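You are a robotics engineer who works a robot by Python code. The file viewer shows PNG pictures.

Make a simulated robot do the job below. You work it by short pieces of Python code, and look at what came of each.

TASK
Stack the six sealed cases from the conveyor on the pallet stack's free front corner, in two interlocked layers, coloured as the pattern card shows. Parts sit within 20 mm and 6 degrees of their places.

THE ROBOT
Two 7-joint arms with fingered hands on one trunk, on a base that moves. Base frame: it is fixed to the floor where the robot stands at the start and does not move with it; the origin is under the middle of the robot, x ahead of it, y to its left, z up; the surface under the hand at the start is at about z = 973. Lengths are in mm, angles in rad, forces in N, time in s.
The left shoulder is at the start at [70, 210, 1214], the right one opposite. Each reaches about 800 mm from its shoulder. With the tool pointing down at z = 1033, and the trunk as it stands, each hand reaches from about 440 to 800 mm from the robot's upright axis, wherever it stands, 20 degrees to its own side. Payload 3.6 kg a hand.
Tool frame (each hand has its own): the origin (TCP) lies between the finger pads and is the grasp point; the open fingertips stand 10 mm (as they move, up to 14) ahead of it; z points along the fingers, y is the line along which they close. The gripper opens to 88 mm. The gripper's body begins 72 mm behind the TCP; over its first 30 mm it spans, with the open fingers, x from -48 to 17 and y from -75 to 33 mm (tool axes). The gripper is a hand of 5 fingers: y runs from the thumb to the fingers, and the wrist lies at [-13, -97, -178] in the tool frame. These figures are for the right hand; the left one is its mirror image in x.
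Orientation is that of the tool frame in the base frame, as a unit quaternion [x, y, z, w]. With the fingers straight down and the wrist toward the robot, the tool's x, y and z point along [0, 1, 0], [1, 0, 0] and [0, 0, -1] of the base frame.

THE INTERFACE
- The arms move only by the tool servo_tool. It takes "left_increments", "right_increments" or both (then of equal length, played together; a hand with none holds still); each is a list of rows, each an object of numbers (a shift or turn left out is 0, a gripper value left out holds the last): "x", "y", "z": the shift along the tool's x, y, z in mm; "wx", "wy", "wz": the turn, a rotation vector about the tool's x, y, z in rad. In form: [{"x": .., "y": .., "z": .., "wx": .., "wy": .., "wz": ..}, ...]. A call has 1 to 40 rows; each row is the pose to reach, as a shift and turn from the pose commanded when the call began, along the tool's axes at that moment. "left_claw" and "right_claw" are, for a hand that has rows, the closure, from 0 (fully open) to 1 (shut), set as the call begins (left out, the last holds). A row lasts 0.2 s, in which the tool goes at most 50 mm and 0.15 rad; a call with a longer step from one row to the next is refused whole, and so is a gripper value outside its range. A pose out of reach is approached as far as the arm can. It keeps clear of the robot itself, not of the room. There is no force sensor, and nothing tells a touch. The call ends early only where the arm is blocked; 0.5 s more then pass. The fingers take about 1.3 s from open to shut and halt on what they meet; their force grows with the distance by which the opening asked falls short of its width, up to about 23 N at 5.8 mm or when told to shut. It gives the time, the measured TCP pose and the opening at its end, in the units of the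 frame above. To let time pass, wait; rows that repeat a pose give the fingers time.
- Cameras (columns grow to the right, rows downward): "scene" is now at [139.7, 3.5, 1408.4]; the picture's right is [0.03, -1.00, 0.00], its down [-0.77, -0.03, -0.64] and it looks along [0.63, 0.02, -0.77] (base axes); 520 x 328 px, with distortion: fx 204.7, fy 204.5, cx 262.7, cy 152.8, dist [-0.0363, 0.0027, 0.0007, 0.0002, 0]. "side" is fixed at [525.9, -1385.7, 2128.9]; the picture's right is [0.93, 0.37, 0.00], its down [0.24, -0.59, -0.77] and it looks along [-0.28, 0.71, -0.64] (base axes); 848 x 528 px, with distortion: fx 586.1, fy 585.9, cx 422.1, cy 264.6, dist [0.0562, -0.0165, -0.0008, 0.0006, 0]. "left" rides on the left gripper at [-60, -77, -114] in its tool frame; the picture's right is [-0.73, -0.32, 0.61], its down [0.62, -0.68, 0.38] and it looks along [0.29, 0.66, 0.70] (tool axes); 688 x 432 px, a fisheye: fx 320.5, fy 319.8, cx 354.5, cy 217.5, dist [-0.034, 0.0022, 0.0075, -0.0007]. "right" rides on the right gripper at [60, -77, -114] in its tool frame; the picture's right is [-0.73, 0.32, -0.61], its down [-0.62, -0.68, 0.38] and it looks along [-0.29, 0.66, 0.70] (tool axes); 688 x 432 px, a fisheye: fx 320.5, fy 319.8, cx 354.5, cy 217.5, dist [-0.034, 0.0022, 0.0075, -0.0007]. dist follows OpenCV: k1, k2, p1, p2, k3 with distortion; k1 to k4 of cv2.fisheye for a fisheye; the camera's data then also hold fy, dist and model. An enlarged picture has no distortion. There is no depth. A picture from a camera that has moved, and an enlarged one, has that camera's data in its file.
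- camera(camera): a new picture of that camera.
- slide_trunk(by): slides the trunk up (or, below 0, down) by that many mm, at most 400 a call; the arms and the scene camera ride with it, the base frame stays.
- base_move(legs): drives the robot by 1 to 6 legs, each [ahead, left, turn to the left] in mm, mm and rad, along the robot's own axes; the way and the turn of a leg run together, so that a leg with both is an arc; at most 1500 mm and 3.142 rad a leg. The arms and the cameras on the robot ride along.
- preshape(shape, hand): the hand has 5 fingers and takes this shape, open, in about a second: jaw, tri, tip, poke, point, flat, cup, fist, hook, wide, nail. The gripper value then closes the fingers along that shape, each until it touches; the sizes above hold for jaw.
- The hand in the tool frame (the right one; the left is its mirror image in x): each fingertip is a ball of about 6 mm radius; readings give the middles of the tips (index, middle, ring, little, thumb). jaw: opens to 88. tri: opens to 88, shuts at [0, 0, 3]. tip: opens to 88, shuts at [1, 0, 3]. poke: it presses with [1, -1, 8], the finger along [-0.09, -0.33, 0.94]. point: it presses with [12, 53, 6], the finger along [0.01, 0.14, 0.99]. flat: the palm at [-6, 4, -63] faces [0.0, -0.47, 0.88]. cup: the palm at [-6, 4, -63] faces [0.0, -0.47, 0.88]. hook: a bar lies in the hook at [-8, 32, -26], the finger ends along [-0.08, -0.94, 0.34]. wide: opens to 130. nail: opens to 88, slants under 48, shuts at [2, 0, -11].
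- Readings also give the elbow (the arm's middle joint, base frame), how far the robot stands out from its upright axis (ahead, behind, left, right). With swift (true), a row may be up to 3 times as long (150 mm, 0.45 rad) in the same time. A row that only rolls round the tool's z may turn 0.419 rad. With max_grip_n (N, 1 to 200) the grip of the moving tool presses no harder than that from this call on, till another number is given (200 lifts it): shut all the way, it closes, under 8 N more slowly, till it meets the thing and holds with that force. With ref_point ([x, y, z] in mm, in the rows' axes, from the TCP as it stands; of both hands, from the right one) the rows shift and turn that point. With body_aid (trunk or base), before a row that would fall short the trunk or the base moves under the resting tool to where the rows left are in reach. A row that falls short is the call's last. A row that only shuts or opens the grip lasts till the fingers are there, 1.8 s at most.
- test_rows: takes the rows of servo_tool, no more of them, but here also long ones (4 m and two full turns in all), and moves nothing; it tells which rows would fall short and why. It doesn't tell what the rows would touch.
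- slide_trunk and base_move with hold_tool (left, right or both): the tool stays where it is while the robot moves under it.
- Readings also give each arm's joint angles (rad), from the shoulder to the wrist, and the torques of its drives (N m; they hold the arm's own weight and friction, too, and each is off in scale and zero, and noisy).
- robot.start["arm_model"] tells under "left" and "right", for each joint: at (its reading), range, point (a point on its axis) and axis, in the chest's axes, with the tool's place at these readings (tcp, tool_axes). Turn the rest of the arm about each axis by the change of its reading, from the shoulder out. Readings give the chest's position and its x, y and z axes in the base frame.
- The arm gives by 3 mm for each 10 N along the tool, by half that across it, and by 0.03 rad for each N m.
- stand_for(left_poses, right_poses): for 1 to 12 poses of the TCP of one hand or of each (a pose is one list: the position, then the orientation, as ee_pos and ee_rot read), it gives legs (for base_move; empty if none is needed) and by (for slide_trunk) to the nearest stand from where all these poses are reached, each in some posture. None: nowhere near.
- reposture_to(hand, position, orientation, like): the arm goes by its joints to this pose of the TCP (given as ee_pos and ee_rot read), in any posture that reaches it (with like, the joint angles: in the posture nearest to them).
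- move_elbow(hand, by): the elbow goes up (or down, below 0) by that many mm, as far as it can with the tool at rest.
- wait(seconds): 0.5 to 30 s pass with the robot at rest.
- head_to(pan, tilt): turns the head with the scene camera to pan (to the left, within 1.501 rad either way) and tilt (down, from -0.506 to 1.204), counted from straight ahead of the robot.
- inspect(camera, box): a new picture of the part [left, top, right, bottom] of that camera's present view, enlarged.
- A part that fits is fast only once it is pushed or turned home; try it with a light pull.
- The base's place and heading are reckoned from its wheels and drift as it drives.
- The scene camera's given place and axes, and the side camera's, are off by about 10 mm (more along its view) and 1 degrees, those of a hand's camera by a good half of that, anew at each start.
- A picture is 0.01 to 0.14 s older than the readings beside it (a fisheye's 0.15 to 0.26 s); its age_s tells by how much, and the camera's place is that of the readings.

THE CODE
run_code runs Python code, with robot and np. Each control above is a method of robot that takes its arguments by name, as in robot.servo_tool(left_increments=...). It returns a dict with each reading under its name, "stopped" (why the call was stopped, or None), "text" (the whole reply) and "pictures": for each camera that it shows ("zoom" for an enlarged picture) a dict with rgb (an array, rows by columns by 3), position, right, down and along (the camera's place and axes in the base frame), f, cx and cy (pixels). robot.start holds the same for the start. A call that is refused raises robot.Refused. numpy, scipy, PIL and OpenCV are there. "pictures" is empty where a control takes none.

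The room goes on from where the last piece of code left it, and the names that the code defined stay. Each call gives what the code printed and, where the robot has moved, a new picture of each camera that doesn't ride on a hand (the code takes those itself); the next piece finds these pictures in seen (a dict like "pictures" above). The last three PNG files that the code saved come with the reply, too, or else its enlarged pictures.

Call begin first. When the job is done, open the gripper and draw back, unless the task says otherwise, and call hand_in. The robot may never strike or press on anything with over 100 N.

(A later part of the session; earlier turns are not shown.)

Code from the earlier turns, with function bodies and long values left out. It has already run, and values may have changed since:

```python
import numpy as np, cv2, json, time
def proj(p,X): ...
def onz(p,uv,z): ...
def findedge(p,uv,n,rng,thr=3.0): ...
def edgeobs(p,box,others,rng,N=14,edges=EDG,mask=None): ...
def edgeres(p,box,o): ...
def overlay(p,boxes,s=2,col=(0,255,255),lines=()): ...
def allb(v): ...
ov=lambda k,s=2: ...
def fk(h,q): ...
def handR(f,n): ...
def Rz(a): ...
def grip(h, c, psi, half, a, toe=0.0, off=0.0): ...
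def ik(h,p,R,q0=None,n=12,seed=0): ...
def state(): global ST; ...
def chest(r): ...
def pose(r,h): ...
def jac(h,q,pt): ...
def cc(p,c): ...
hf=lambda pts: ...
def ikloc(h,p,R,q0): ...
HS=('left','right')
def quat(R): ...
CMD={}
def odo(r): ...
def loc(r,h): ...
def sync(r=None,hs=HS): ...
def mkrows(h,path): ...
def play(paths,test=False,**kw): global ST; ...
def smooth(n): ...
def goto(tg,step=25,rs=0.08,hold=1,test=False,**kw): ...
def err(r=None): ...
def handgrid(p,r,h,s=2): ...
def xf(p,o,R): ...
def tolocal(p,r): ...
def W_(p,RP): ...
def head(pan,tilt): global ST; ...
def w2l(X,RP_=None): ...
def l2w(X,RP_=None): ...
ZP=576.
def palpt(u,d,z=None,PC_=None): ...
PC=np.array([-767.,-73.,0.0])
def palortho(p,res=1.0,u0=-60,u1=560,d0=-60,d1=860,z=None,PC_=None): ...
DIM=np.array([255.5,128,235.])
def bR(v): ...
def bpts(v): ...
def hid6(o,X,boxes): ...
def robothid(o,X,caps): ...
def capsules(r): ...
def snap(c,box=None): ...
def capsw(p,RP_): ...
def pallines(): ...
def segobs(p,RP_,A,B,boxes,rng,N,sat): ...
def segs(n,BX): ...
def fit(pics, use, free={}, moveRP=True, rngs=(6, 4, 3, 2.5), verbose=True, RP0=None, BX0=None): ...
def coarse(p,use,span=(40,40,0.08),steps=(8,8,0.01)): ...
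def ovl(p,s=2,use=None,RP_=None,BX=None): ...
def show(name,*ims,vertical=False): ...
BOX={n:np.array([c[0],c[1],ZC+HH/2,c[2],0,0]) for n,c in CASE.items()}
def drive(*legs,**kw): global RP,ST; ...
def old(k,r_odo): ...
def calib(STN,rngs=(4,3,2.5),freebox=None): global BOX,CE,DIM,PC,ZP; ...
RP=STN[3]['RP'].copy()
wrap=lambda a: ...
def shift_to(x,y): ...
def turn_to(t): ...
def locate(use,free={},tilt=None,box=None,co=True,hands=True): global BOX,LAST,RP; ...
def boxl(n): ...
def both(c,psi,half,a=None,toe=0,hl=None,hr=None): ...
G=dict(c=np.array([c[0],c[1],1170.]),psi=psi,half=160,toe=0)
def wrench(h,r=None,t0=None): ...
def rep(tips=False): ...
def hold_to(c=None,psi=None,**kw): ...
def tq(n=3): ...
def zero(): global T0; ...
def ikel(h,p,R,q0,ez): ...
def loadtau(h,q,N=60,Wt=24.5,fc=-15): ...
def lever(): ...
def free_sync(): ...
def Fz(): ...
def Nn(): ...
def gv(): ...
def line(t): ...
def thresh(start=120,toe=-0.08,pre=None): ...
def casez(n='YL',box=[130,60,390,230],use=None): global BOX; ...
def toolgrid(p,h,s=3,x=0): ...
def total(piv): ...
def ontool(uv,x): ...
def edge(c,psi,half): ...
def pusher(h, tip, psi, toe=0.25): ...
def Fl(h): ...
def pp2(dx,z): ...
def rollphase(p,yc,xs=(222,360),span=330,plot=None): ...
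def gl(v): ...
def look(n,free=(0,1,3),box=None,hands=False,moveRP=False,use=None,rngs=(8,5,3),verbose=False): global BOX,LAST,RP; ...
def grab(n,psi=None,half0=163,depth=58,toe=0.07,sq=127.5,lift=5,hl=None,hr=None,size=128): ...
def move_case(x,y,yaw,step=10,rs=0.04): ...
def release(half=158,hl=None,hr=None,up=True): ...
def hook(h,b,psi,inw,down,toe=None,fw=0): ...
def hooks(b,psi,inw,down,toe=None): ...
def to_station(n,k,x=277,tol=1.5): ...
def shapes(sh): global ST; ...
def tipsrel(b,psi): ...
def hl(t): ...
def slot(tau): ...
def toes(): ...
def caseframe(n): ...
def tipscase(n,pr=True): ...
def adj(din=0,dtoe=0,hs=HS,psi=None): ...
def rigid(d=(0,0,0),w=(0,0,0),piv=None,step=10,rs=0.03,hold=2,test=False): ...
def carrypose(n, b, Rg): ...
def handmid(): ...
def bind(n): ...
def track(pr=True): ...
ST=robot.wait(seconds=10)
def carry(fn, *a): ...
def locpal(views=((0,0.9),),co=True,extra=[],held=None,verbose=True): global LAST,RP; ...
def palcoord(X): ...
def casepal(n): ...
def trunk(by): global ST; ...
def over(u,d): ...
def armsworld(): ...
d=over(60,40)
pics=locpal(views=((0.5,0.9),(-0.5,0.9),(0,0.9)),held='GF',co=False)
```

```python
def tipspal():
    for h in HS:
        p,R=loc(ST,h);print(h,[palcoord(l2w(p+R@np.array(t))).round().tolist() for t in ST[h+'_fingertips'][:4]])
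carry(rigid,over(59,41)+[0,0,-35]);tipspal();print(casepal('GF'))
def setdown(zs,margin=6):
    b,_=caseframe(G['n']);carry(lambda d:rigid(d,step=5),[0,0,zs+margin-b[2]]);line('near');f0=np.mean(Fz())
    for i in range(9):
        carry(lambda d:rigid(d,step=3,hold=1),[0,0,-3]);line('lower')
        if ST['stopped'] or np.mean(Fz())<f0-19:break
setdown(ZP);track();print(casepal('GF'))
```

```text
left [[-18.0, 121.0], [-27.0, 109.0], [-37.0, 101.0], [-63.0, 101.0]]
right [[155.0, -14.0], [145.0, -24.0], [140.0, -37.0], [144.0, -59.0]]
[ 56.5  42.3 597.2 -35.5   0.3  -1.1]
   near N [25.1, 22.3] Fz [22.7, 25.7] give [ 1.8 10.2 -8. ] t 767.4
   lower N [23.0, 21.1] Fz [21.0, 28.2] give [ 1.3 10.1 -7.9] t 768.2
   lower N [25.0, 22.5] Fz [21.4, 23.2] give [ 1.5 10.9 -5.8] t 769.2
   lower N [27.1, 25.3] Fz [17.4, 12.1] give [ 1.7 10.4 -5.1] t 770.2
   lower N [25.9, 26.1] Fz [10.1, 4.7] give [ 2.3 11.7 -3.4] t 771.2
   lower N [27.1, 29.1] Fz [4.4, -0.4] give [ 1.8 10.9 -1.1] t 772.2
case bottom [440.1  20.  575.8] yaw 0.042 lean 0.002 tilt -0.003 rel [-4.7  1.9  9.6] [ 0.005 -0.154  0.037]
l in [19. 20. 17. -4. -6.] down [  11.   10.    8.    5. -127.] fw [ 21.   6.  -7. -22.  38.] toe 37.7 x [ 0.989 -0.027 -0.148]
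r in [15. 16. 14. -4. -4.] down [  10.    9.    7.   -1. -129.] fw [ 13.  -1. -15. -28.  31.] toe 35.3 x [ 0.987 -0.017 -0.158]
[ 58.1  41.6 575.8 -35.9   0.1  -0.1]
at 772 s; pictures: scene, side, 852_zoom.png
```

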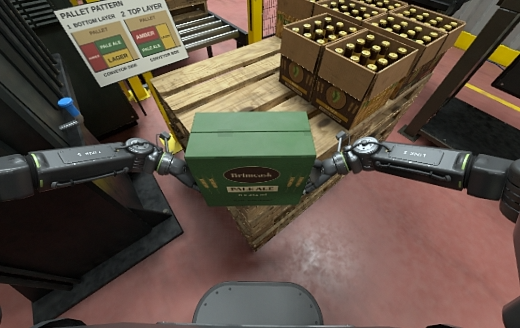

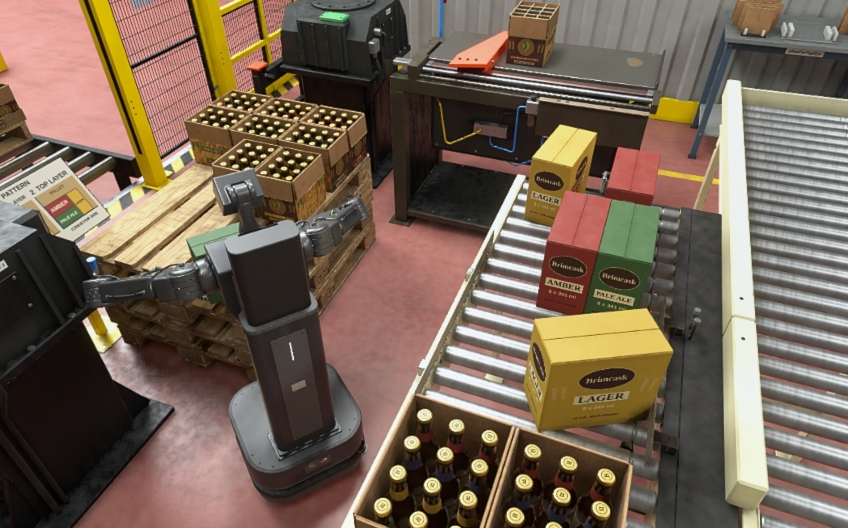

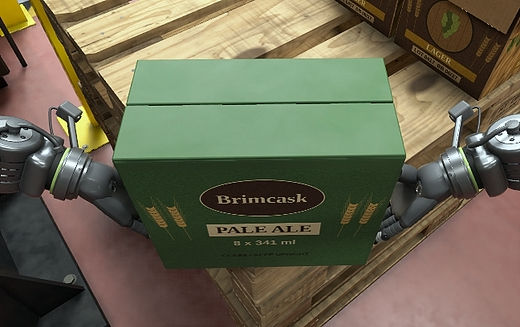

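```python
def unhook(out=40):
    a=adj(-13,1.5);goto({h:(p-[0,0,2],R) for h,(p,R) in a.items()},step=4,hold=1);line('loose')
    goto(adj(-(out-13),0),step=6,hold=2);sync();line('out');tipscase(G['n'])
unhook();armsworld()
trunk(200);sync();rigid([0,0,75],step=20)
c,ps=gl(BOX['GF']);top=BOX['GF'][2]+DIM[2]/2
goto(both([c[0],c[1],top+135],ps,205,toe=0.15));shapes('flat')
pics=locpal(views=((0,0.9),),co=False);print(look('GF',free=range(6),hands=True),casepal('GF'));armsworld();print(ST['chest position'])
```

```text
loose N [5.1, 3.8] Fz [-1.4, 3.3] give [1.7 1.2 0.4] t 773.8
   out N [-0.8, 0.0] Fz [0.6, 0.1] give [0. 0. 0.] t 776.5
l in [-10. -10. -13. -32. -35.] down [  12.   11.    9.    4. -125.] fw [ 21.   5.  -7. -21.  39.] toe 37.3 x [ 0.987 -0.033 -0.159]
r in [-15. -13. -17. -34. -40.] down [  11.   10.    8.    2. -127.] fw [ 12.  -2. -16. -30.  29.] toe 37.7 x [ 0.987 -0.028 -0.16 ]
left elbow [-914. -489.  874.] wrist [-1018.  -275.   703.]
right elbow [-376.  229.  867.] wrist [-617.  256.  703.]
trunk None 200 1147.2
fit n=141 med=0.02 inl=0.93 RP [-446.183 -279.601    2.481] {}
[-806.696  -23.672  692.88    -2.197    0.008   -0.003] [ 56.6  42.9 575.8 -36.5   0.5  -0.2]
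left elbow [-905. -544. 1172.] wrist [-946. -270. 1080.]
right elbow [-353.  233. 1186.] wrist [-622.  187. 1080.]
[-444.9, -283.3, 1144.1]
at 786 s; pictures: scene, side, 867_zoom.png
```

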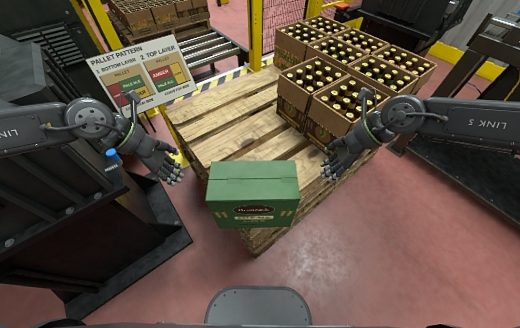

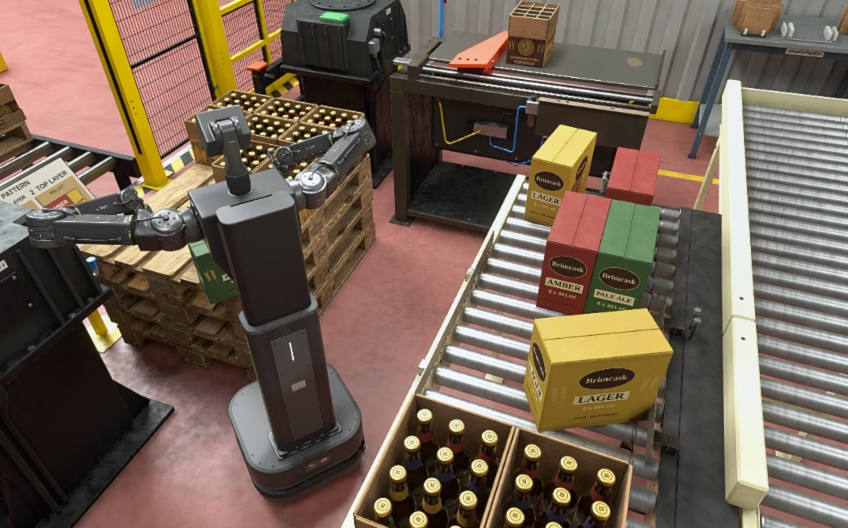

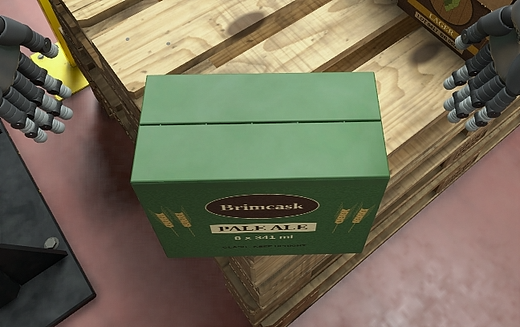

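```python
def slide_pal(u,d,deg,**kw):
    X=palpt(u,d);ok=move_case(X[0],X[1],PC[2]+np.pi/2+np.radians(deg),**kw)
    look(G['n'],free=range(6));print('   ->',casepal(G['n']));return ok
goto(both([c[0],c[1],top+190],ps,190,toe=0.1));trunk(-70);sync()
BOX['GF'][4:]=0
if grab('GF',sq=125,lift=6):
    slide_pal(85,58,-36,step=6)
    slide_pal(120,85,-33,step=6)
```

```text
trunk None -70 1076.1
   grab N [30.2, 22.9] Fz [15.8, 8.9] give [ 2.  11.1 -4.2] t 797.5
   moved N [29.4, 24.5] Fz [14.6, 7.6] give [-0.8 12.2 -3.4] t 799.7
   -> [ 82.3  52.7 576.2 -35.8   0.1  -0.1]
   moved N [27.1, 22.0] Fz [11.6, 6.7] give [-1.9 12.  -2.9] t 802.5
   -> [117.   82.9 576.6 -33.2   0.1  -0.2]
at 802 s; pictures: scene, side, 884_zoom.png, 888_zoom.png
```

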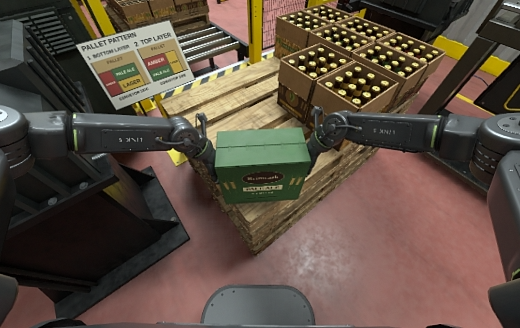

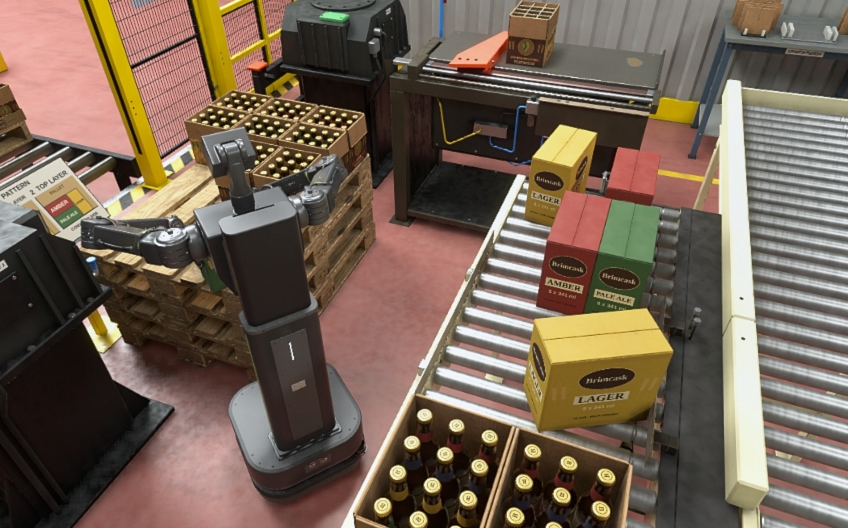

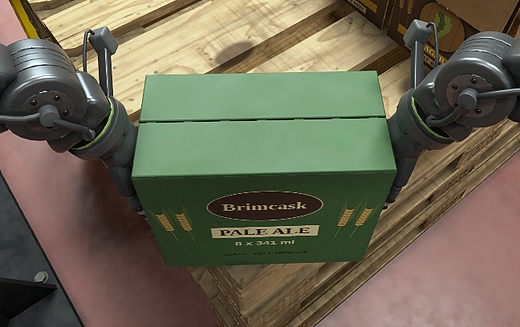

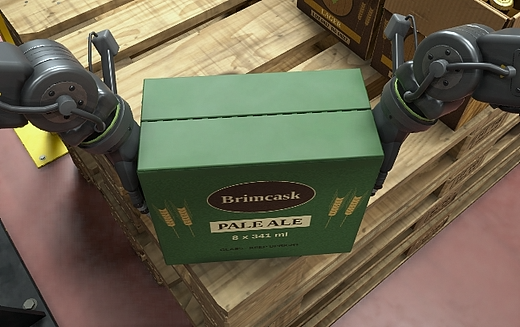

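```python
slide_pal(152,102,-24,step=6);release()
def stand(x,y,th,back=60):
    # move the empty robot to a stand, turning well clear of the pallet
    if abs(wrap(th-RP[2]))>0.03:
        if back: drive([-back,0,0])
        turn_to(th)
    shift_to(x,y);sync()
trunk(60);sync();stand(-452,125,np.pi+PC[2])
pics=locpal(views=((0,0.9),),extra=['GF']);print(look('GF',hands=True),casepal('GF'),gl(BOX['GF']))
show('a.png',ovl(pics[0],2,use=['pal','GF']))
```

```text
moved N [29.2, 16.5] Fz [10.6, 5.2] give [-1.3 11.1 -2.2] t 804.9
   -> [150.1 101.8 576.7 -25.3   0.1   0. ]
trunk None 60 1138.1
drive None odo step [-56.5   5.7] -0.003 RP [-405.065 -318.77     2.478]
drive None odo step [-1.1 -4.1] 0.69 RP [-401.691 -316.163   -3.129]
drive None odo step [  44.3 -445.1] -0.007 RP [-451.783  128.3     -3.135]
fit n=272 med=0.25 inl=0.93 RP [-448.917  126.855   -3.147] {}
[-866.98    68.951  693.846   -2.002    0.002    0.001] [150.7 102.5 576.7 -25.3   0.1   0. ] (array([417.764,  60.018, 693.846]), np.float64(-0.42573640216988684))
at 821 s; pictures: scene, side, a.png
```

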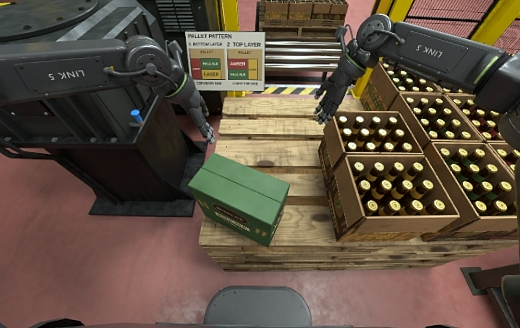

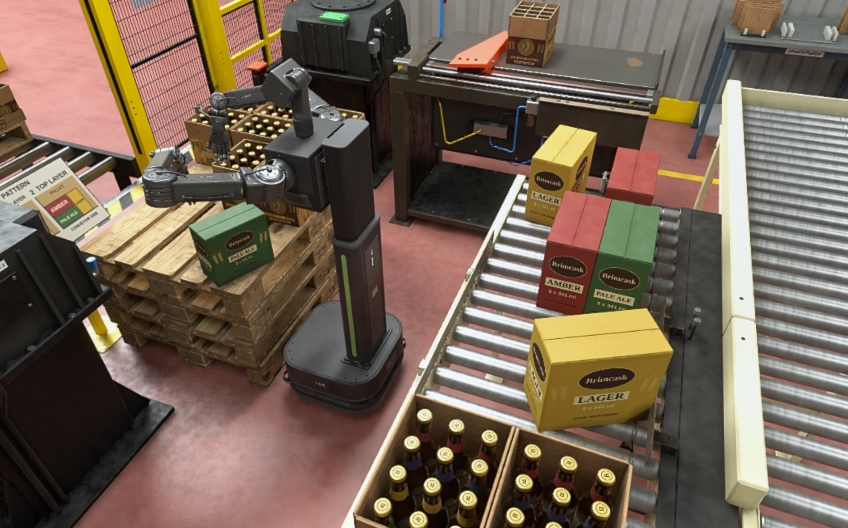

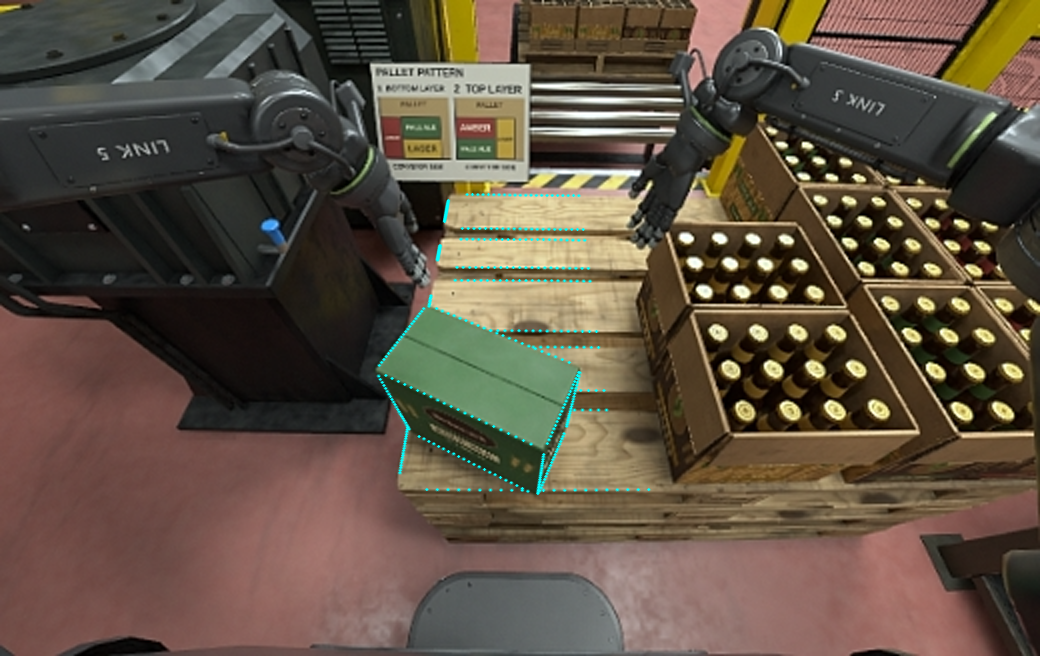

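```python
print('crate top corner',[ (z,palcoord(onz(W_(pics[0],RP),[(363.3,216.2)],z)[0]).round()) for z in (800,815,830)],'bottom',palcoord(onz(W_(pics[0],RP),[(335.5,240.3)],ZP)[0]).round())
trunk(-60);sync();BOX['GF'][4:]=0
if grab('GF',sq=125,lift=6,depth=47):
    slide_pal(205,150,-10,step=7)
    slide_pal(235,198,0,step=7)
```

```text
crate top corner [(800, array([478.,  15.])), (815, array([470.,  10.])), (830, array([462.,   4.]))] bottom [472.  13.]
trunk None -60 1081.9
   grab N [29.5, 26.3] Fz [13.1, 11.2] give [ 0.7 10.4 -5.4] t 833.1
   moved N [33.3, 24.7] Fz [7.3, 2.8] give [-1.4 11.7 -4.1] t 836.3
   -> [201.6 144.9 576.3 -11.1   0.1  -0.1]
   moved N [31.1, 18.8] Fz [6.3, 3.7] give [-0.7 11.3 -3.8] t 839.1
   -> [229.6 185.6 602.5  -0.9  -1.4   1. ]
at 839 s; pictures: scene, side, 923_zoom.png, 927_zoom.png
```

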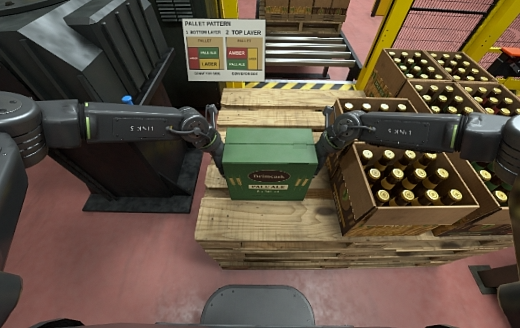

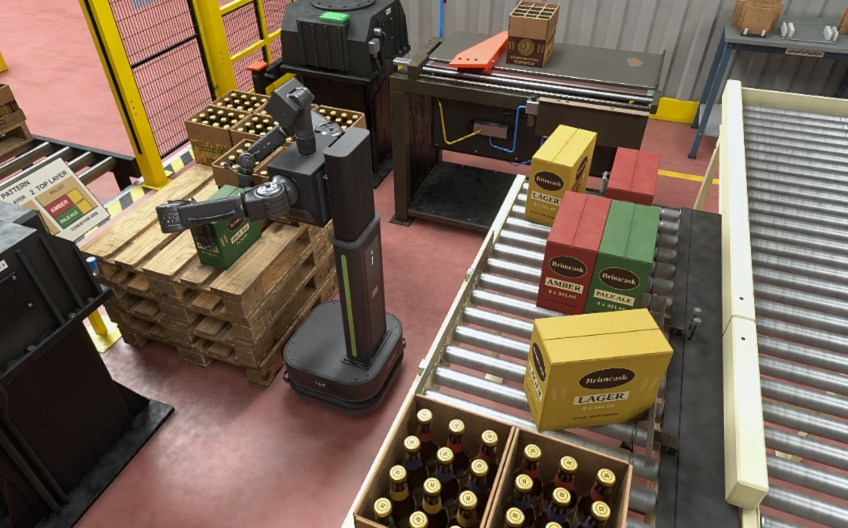

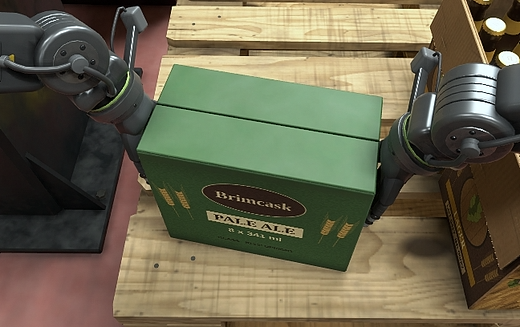

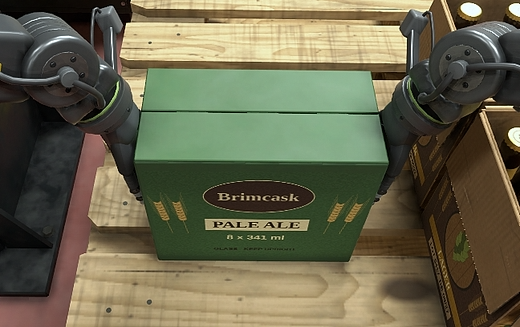

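```python
ZL={'GF':ZP+0.8+DIM[2]/2}
def seat(n):
    BOX[n][2]=ZL[n];BOX[n][4:]=0
def measure(n,hands=False):
    global BOX
    seat(n);look(n,hands=hands)
    _,B_=fit(LAST[:2],[n],{n:[0,1,3,4]},moveRP=False,verbose=False,rngs=(4,3))
    print('   ->',n,casepal(n)[[0,1,3]],'lean if free %.1f deg'%np.degrees(B_[n][4]))
def slide_pal(u,d,deg,**kw):
    X=palpt(u,d);ok=move_case(X[0],X[1],PC[2]+np.pi/2+np.radians(deg),**kw);measure(G['n']);return ok
X=palpt(233,194);BOX['GF'][:2]=X[:2];measure('GF')
slide_pal(264,201,0,step=5)
show('a.png',ovl(LAST[1],2,use=['pal','GF']))
```

```text
-> GF [234.7 196.7  -0.3] lean if free 0.1 deg
   moved N [35.3, 15.1] Fz [6.1, 6.6] give [ 0.4 11.9 -2.9] t 841.3
   -> GF [261.8 203.9   0.3] lean if free 0.3 deg
at 841 s; pictures: scene, side, a.png
```

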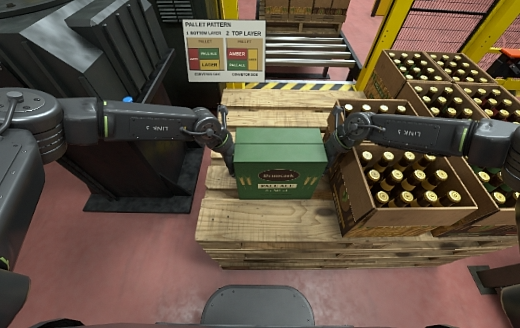

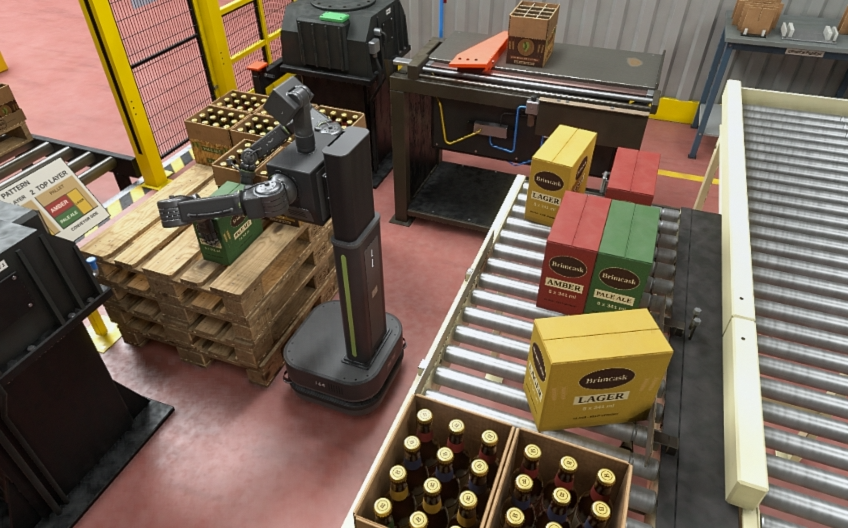

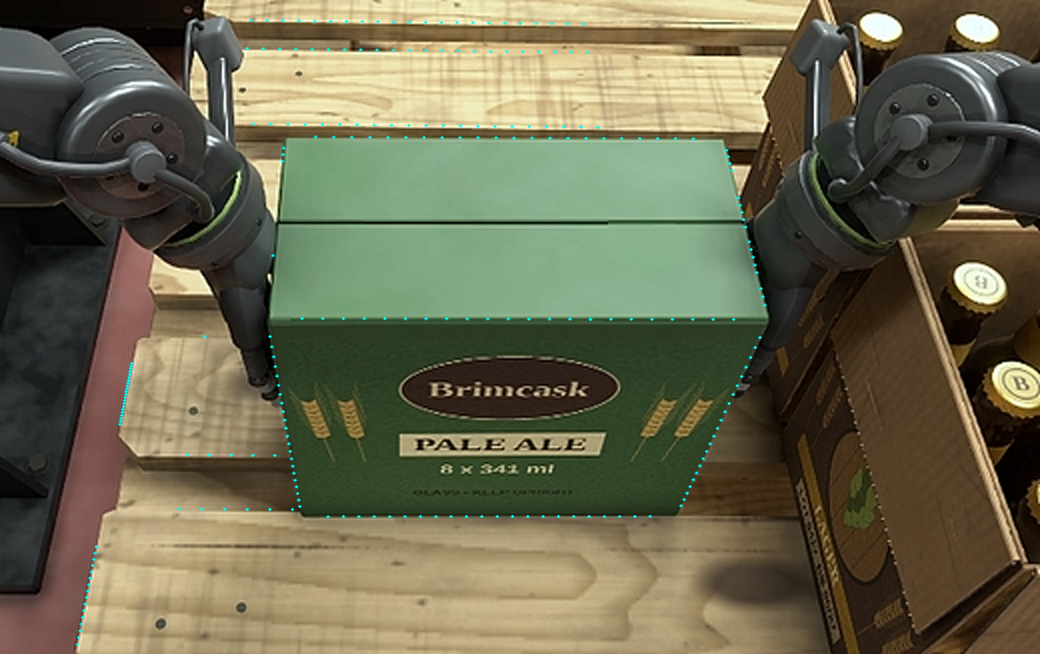

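```python
slide_pal(263,196,0,step=4)
release(hl=158,hr=145)
pics=locpal(views=((0,0.9),),co=False);measure('GF',hands=True)
sz=snap('scene',[180,110,380,250]);RP,BOX=fit([sz,pics[0]],['pal','GF'],{'GF':[0,1,3]},rngs=(3,2.5));print(casepal('GF'));show('a.png',ovl(sz,2,use=['pal','GF']))
```

```text
moved N [31.2, 18.4] Fz [5.5, 2.0] give [ 3.1 11.5 -2. ] t 842.9
   -> GF [264.8 200.7   0.3] lean if free 0.0 deg
fit n=119 med=0.25 inl=0.88 RP [-449.543  128.94    -3.144] {}
   -> GF [265.4 203.    0.7] lean if free 0.1 deg
fit n=395 med=0.25 inl=0.96 RP [-450.827  128.51    -3.142] {'GF': [-968.078, 181.399, 693.112, -1.549, 0.0, 0.0]}
[264.2 202.7 576.    0.6   0.    0. ]
at 850 s; pictures: scene, side, a.png
```

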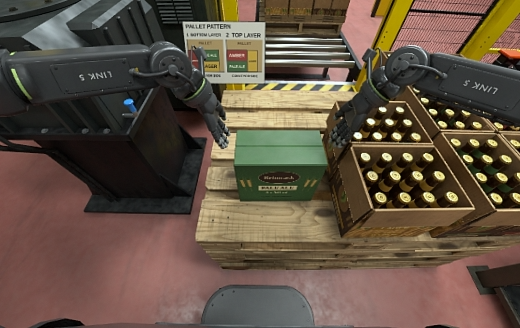

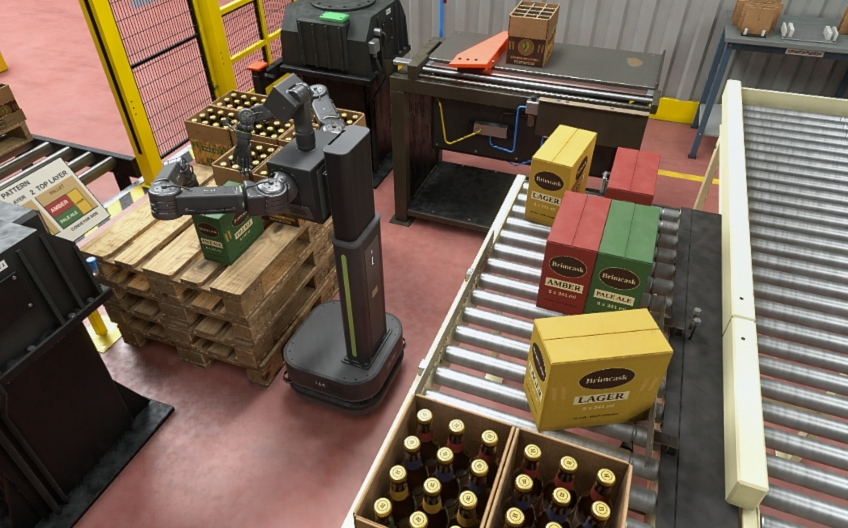

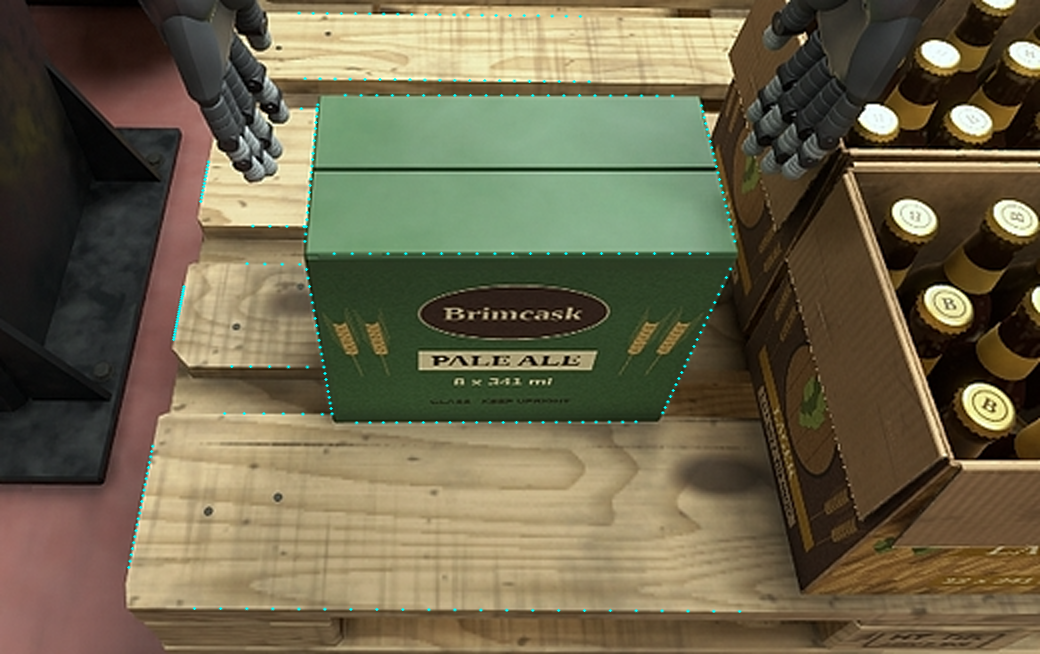

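```python
def check(names,box=None,tilt=0.9,pan=0):
    global RP,BOX,LAST
    head(pan,tilt);s=snap('scene')
    if box is None:
        uv=proj(W_(s,RP),np.vstack([bpts(BOX[n]) for n in names]+[[palpt(0,0),palpt(0,300),palpt(420,0)]]));lo=np.maximum(uv.min(0)-15,0);hi=np.minimum(uv.max(0)+15,[520,328]);box=[int(lo[0]),int(lo[1]),int(hi[0]),int(hi[1])]
    sz=snap('scene',box)
    for n in names: seat(n)
    RP,BOX=fit([s],['pal']+names,{n:[0,1,3] for n in names},rngs=(4,3),verbose=False)
    RP,BOX=fit([sz,s],['pal']+names,{n:[0,1,3] for n in names},rngs=(4,3,2.5),verbose=False);LAST=[s,sz]
    for n in names: print(n,casepal(n)[[0,1,3]])
    show('a.png',ovl(sz,2,use=['pal']+names))
if grab('GF',sq=125,lift=6,depth=45,hl=152,hr=147):
    slide_pal(261,194,0,step=4)
release(hl=155,hr=145);check(['GF'])
```

```text
grab N [29.3, 29.2] Fz [10.2, 12.1] give [ 1.6 10.6 -5.7] t 858.5
   moved N [27.8, 31.4] Fz [11.0, 8.2] give [ 3.  11.4 -5.5] t 860.1
   -> GF [262.  197.7   0.2] lean if free 0.1 deg
GF [261.8 198.    0.1]
at 867 s; pictures: scene, side, a.png
```

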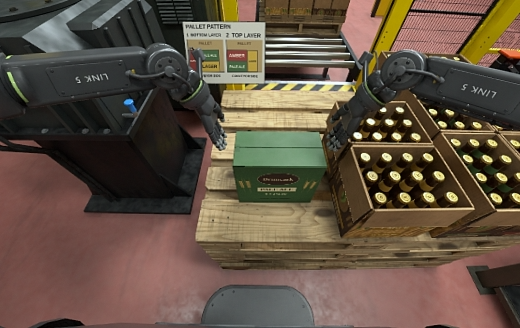

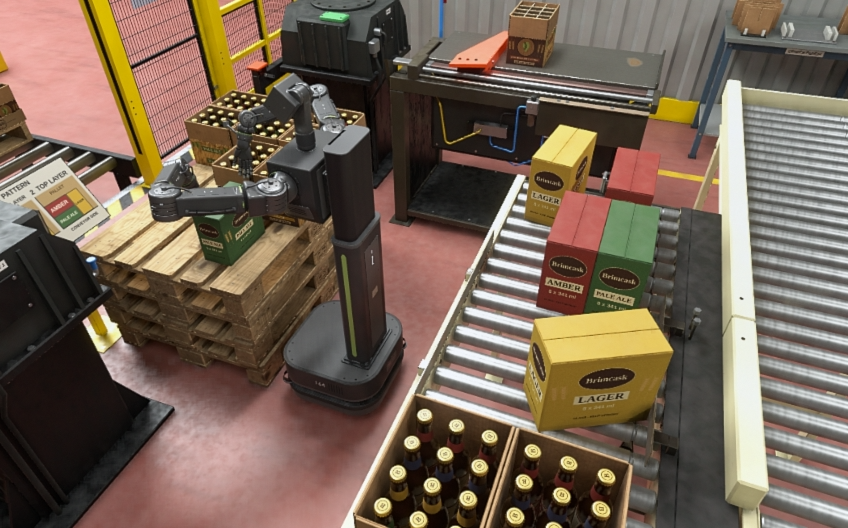

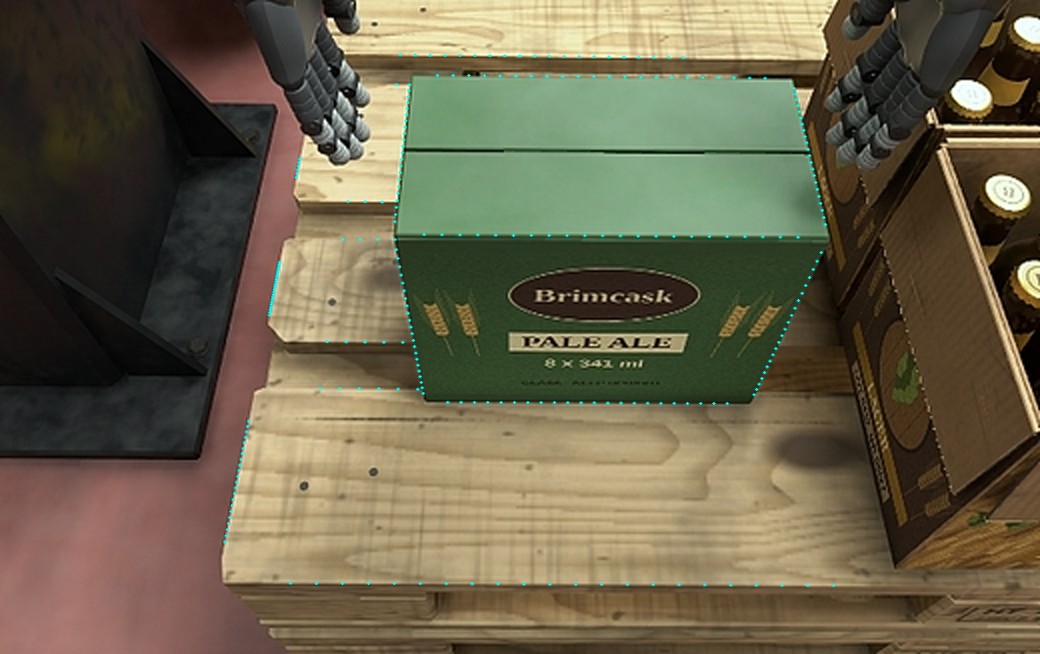

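```python
def travel():
    up=-ST['trunk travel left (down, up)'][1]*-1
    while up>8:
        trunk(min(390,up-4));sync();up=ST['trunk travel left (down, up)'][1]
    goto(both([440,0,1348],0,190,a=1.4,toe=0.05));sync()
def to_conveyor(x,y,th=0):
    travel();shift_to(-310,min(y,150));turn_to(th);shift_to(x,y);sync()
CONV=['RB','GB','YR','YL','RF']
to_conveyor(-165,340)
pics=locate(CONV,tilt=0.9,hands=False);print(look('YL'));print(rollphase(snap('scene',[90,100,430,260]),323,xs=(205,250)))
show('a.png',ovl(pics[0],use=CONV))
```

```text
trunk None 310.0 1398.3
drive None odo step [-145.1  -20.1] 0.003 RP [-305.678  148.103   -3.14 ]
drive None odo step [ 2.8 -1. ] 3.093 RP [-308.43   149.139   -0.108]
drive None odo step [120.5 207.7] 0.008 RP [-166.273  342.628   -0.1  ]
fit n=151 med=0.81 inl=0.56 RP [-166.224  373.136   -0.057] {}
[ 320.232  366.067 1097.469    1.485    0.       0.   ]
[(284, -21.4, 13), (205, -21.3, 16), (125, -21.7, 17), (46, -21.9, 15)]
at 888 s; pictures: scene, side, a.png
```

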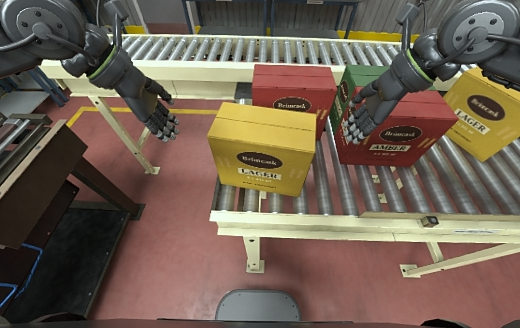

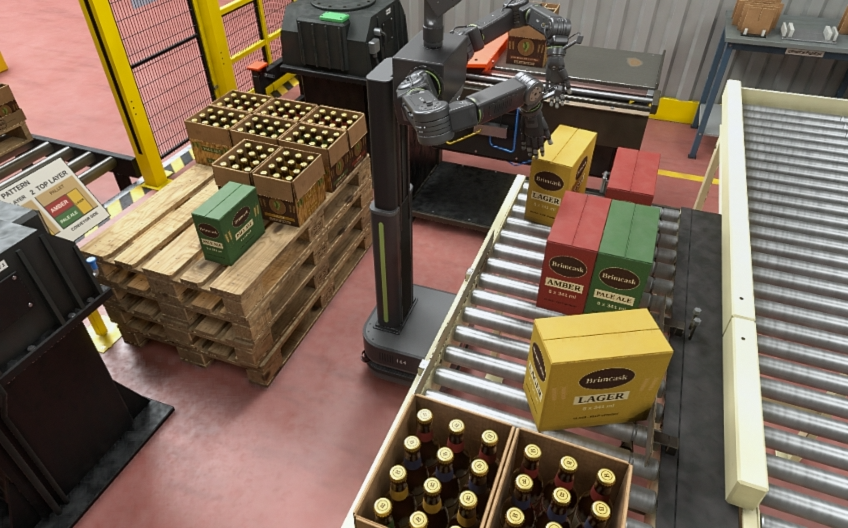

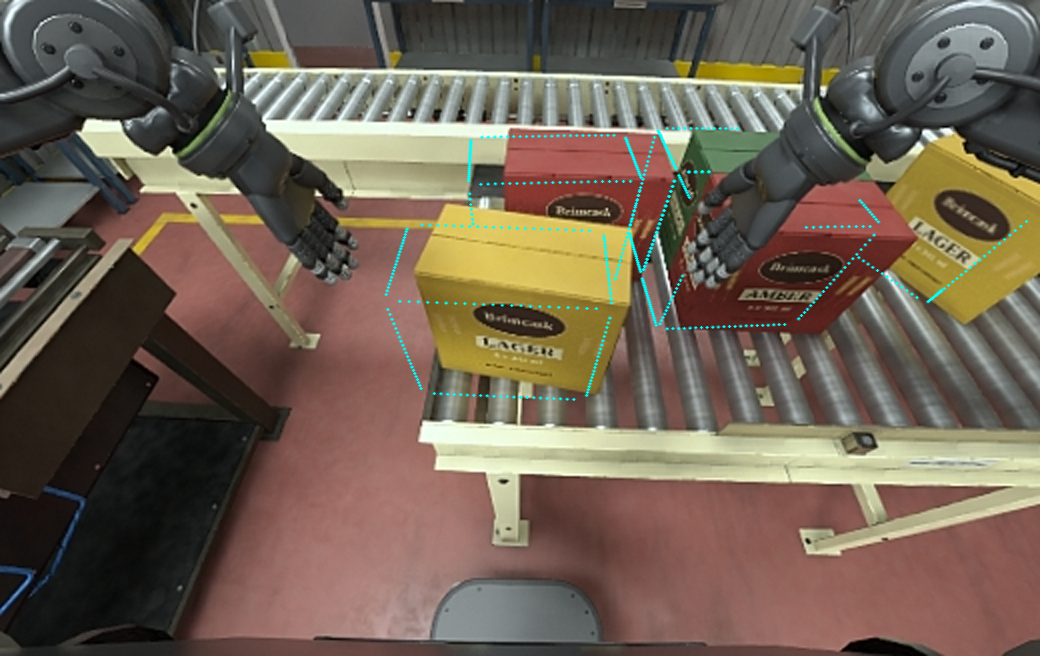

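```python
BOX['YL']=np.array([319.1,369.6,1097.5,1.439,0,0])
def quality(p,use):
    rs=[]
    for n in use:
        A,B=segs(n,BOX);o=segobs(p,RP,A,B,list(BOX.values()),None,14,False)
        if o is None: continue
        q,ok=findedge(p,o[2],o[3],2.5);rs+=list(ok&(np.linalg.norm(q-o[2],axis=1)<1))
    return float(np.mean(rs))
def relocate(use,tilt=0.9,pan=0,held=None):
    global RP,LAST
    head(pan,tilt);s=snap('scene');R0=RP.copy();best=None
    v0=None if held is None else (w2l(BOX[held][:3]),BOX[held][3]-RP[2])
    def setRP(R_):
        global RP
        RP=np.array(R_)
        if held: BOX[held]=np.r_[l2w(v0[0]),v0[1]+RP[2],BOX[held][4:]]
    for dt in (0,0.08,-0.08,0.16,-0.16):
        setRP(R0+[0,0,dt]);setRP(coarse(s,use,span=(40,40,0.04)));setRP(fit([s],use,verbose=False,rngs=(4,3,2.5))[0]);q=quality(s,use)
        if best is None or q>best[0]: best=(q,RP.copy())
        if q>0.72: break
    setRP(best[1]);LAST=[s];print('located',RP.round(3),'was',R0.round(3),'quality %.2f'%best[0])
    assert best[0]>0.6,'poor fit'
    return s
RP=np.array([-166,343,0.03]);s=relocate(CONV);print(look('YL'));print(rollphase(snap('scene',[90,100,430,260]),323,xs=(205,250)))
show('a.png',ovl(s,use=CONV))
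TS=1.0
```

```text
located [-192.652  361.619    0.038] was [-166.    343.      0.03] quality 0.93
[ 319.254  368.775 1097.5      1.433    0.       0.   ]
[(363, -6.0, 19), (284, -0.8, 29), (205, -1.2, 30), (125, -1.0, 28), (46, -0.2, 23)]
at 889 s; pictures: scene, side, a.png
```

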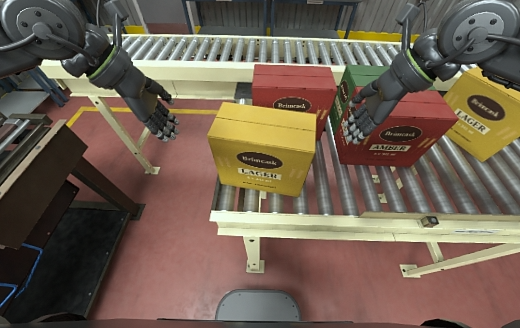

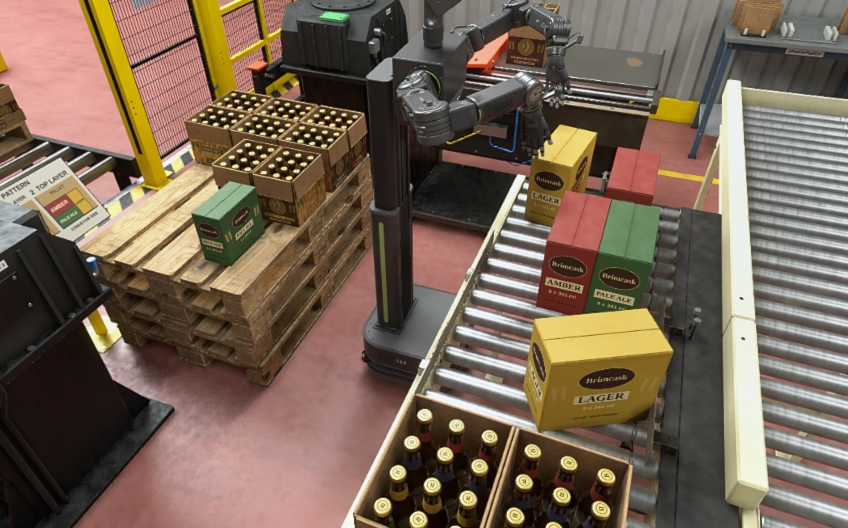

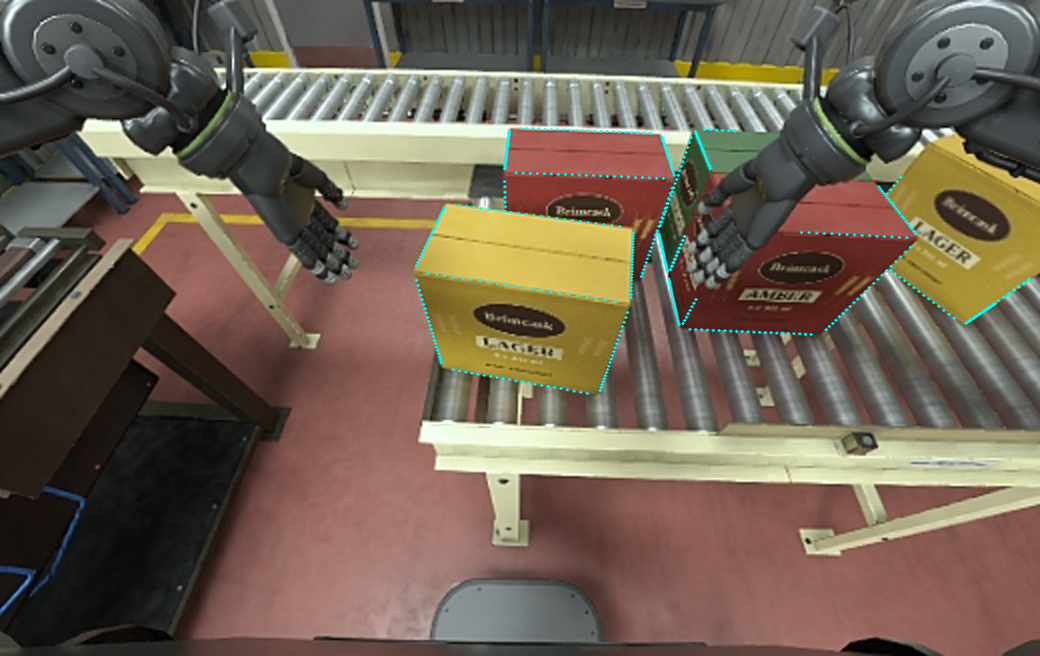

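```python
import inspect
stand(-160,323,0,back=0)
s=relocate(CONV)
print(look('YL',hands=False))
print(rollphase(LAST[0],323))
show('a.png',ovl(LAST[0],2,use=CONV))
print(ST['chest position'],ST['trunk travel left (down, up)'])
```

```text
drive None odo step [ 1.6 -3.8] -0.042 RP [-190.947  357.865   -0.004]
drive None odo step [ 31.9 -29.1] 0.001 RP [-159.126  328.635   -0.003]
located [-159.204  327.786   -0.002] was [-159.126  328.635   -0.003] quality 0.91
[ 319.004  368.197 1097.5      1.433    0.       0.   ]
[(284, -0.7, 25), (205, -0.4, 25), (125, 0.6, 29), (46, 0.8, 27)]
[-170.0, 322.0, 1399.1] [-935.0, 5.0]
at 893 s; pictures: scene, side, a.png
```

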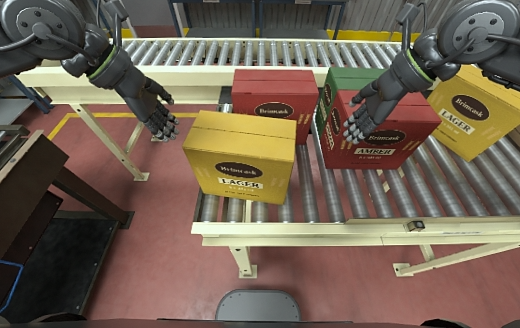

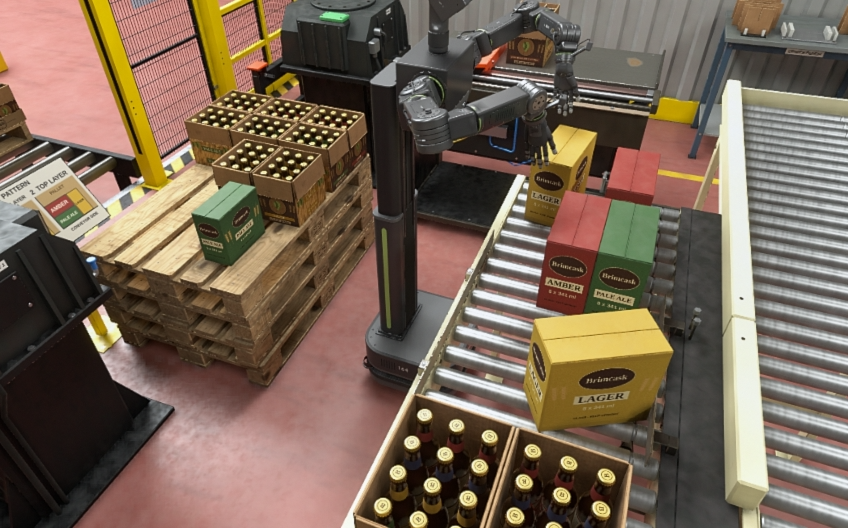

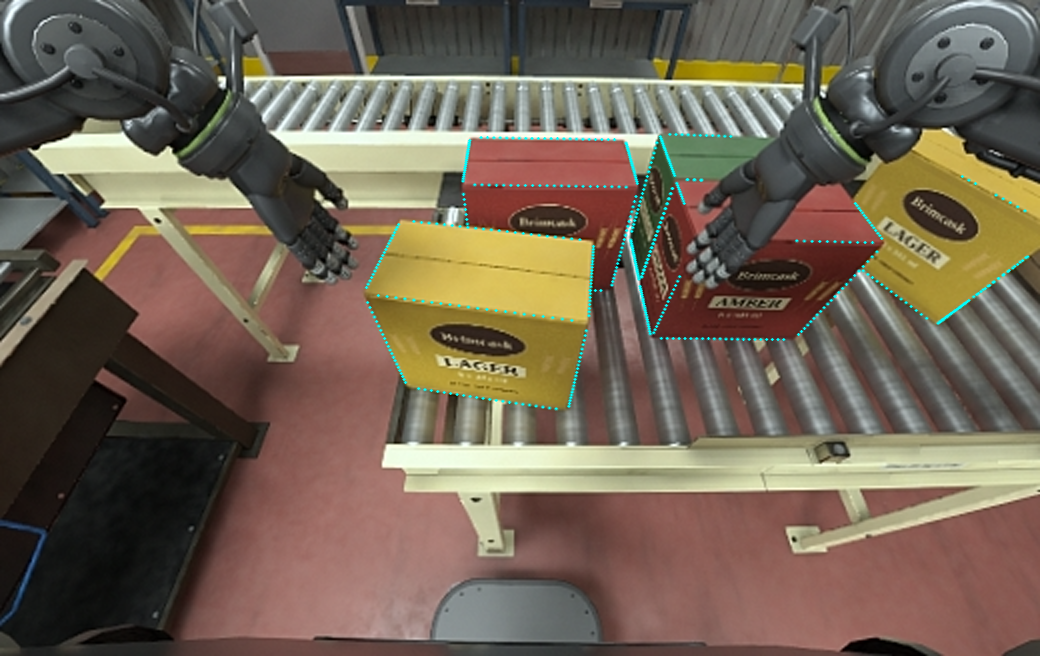

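```python
ok=grab('YL',sq=126)
if ok:
    ok=to_station('YL',2)
    print(ok,BOX['YL'])
show('a.png',ovl(LAST[1],2,use=['YL']))
```

```text
grab N [26.7, 22.5] Fz [12.3, 12.2] give [ 0.3  9.6 -4.5] t 903.0
   moved N [32.7, 22.9] Fz [5.3, 6.0] give [ 1.5 11.1 -2.7] t 905.4
[ 277.659  323.111 1097.5      1.583    0.       0.   ]
True [ 277.659  323.111 1097.5      1.583    0.       0.   ]
at 905 s; pictures: scene, side, a.png
```

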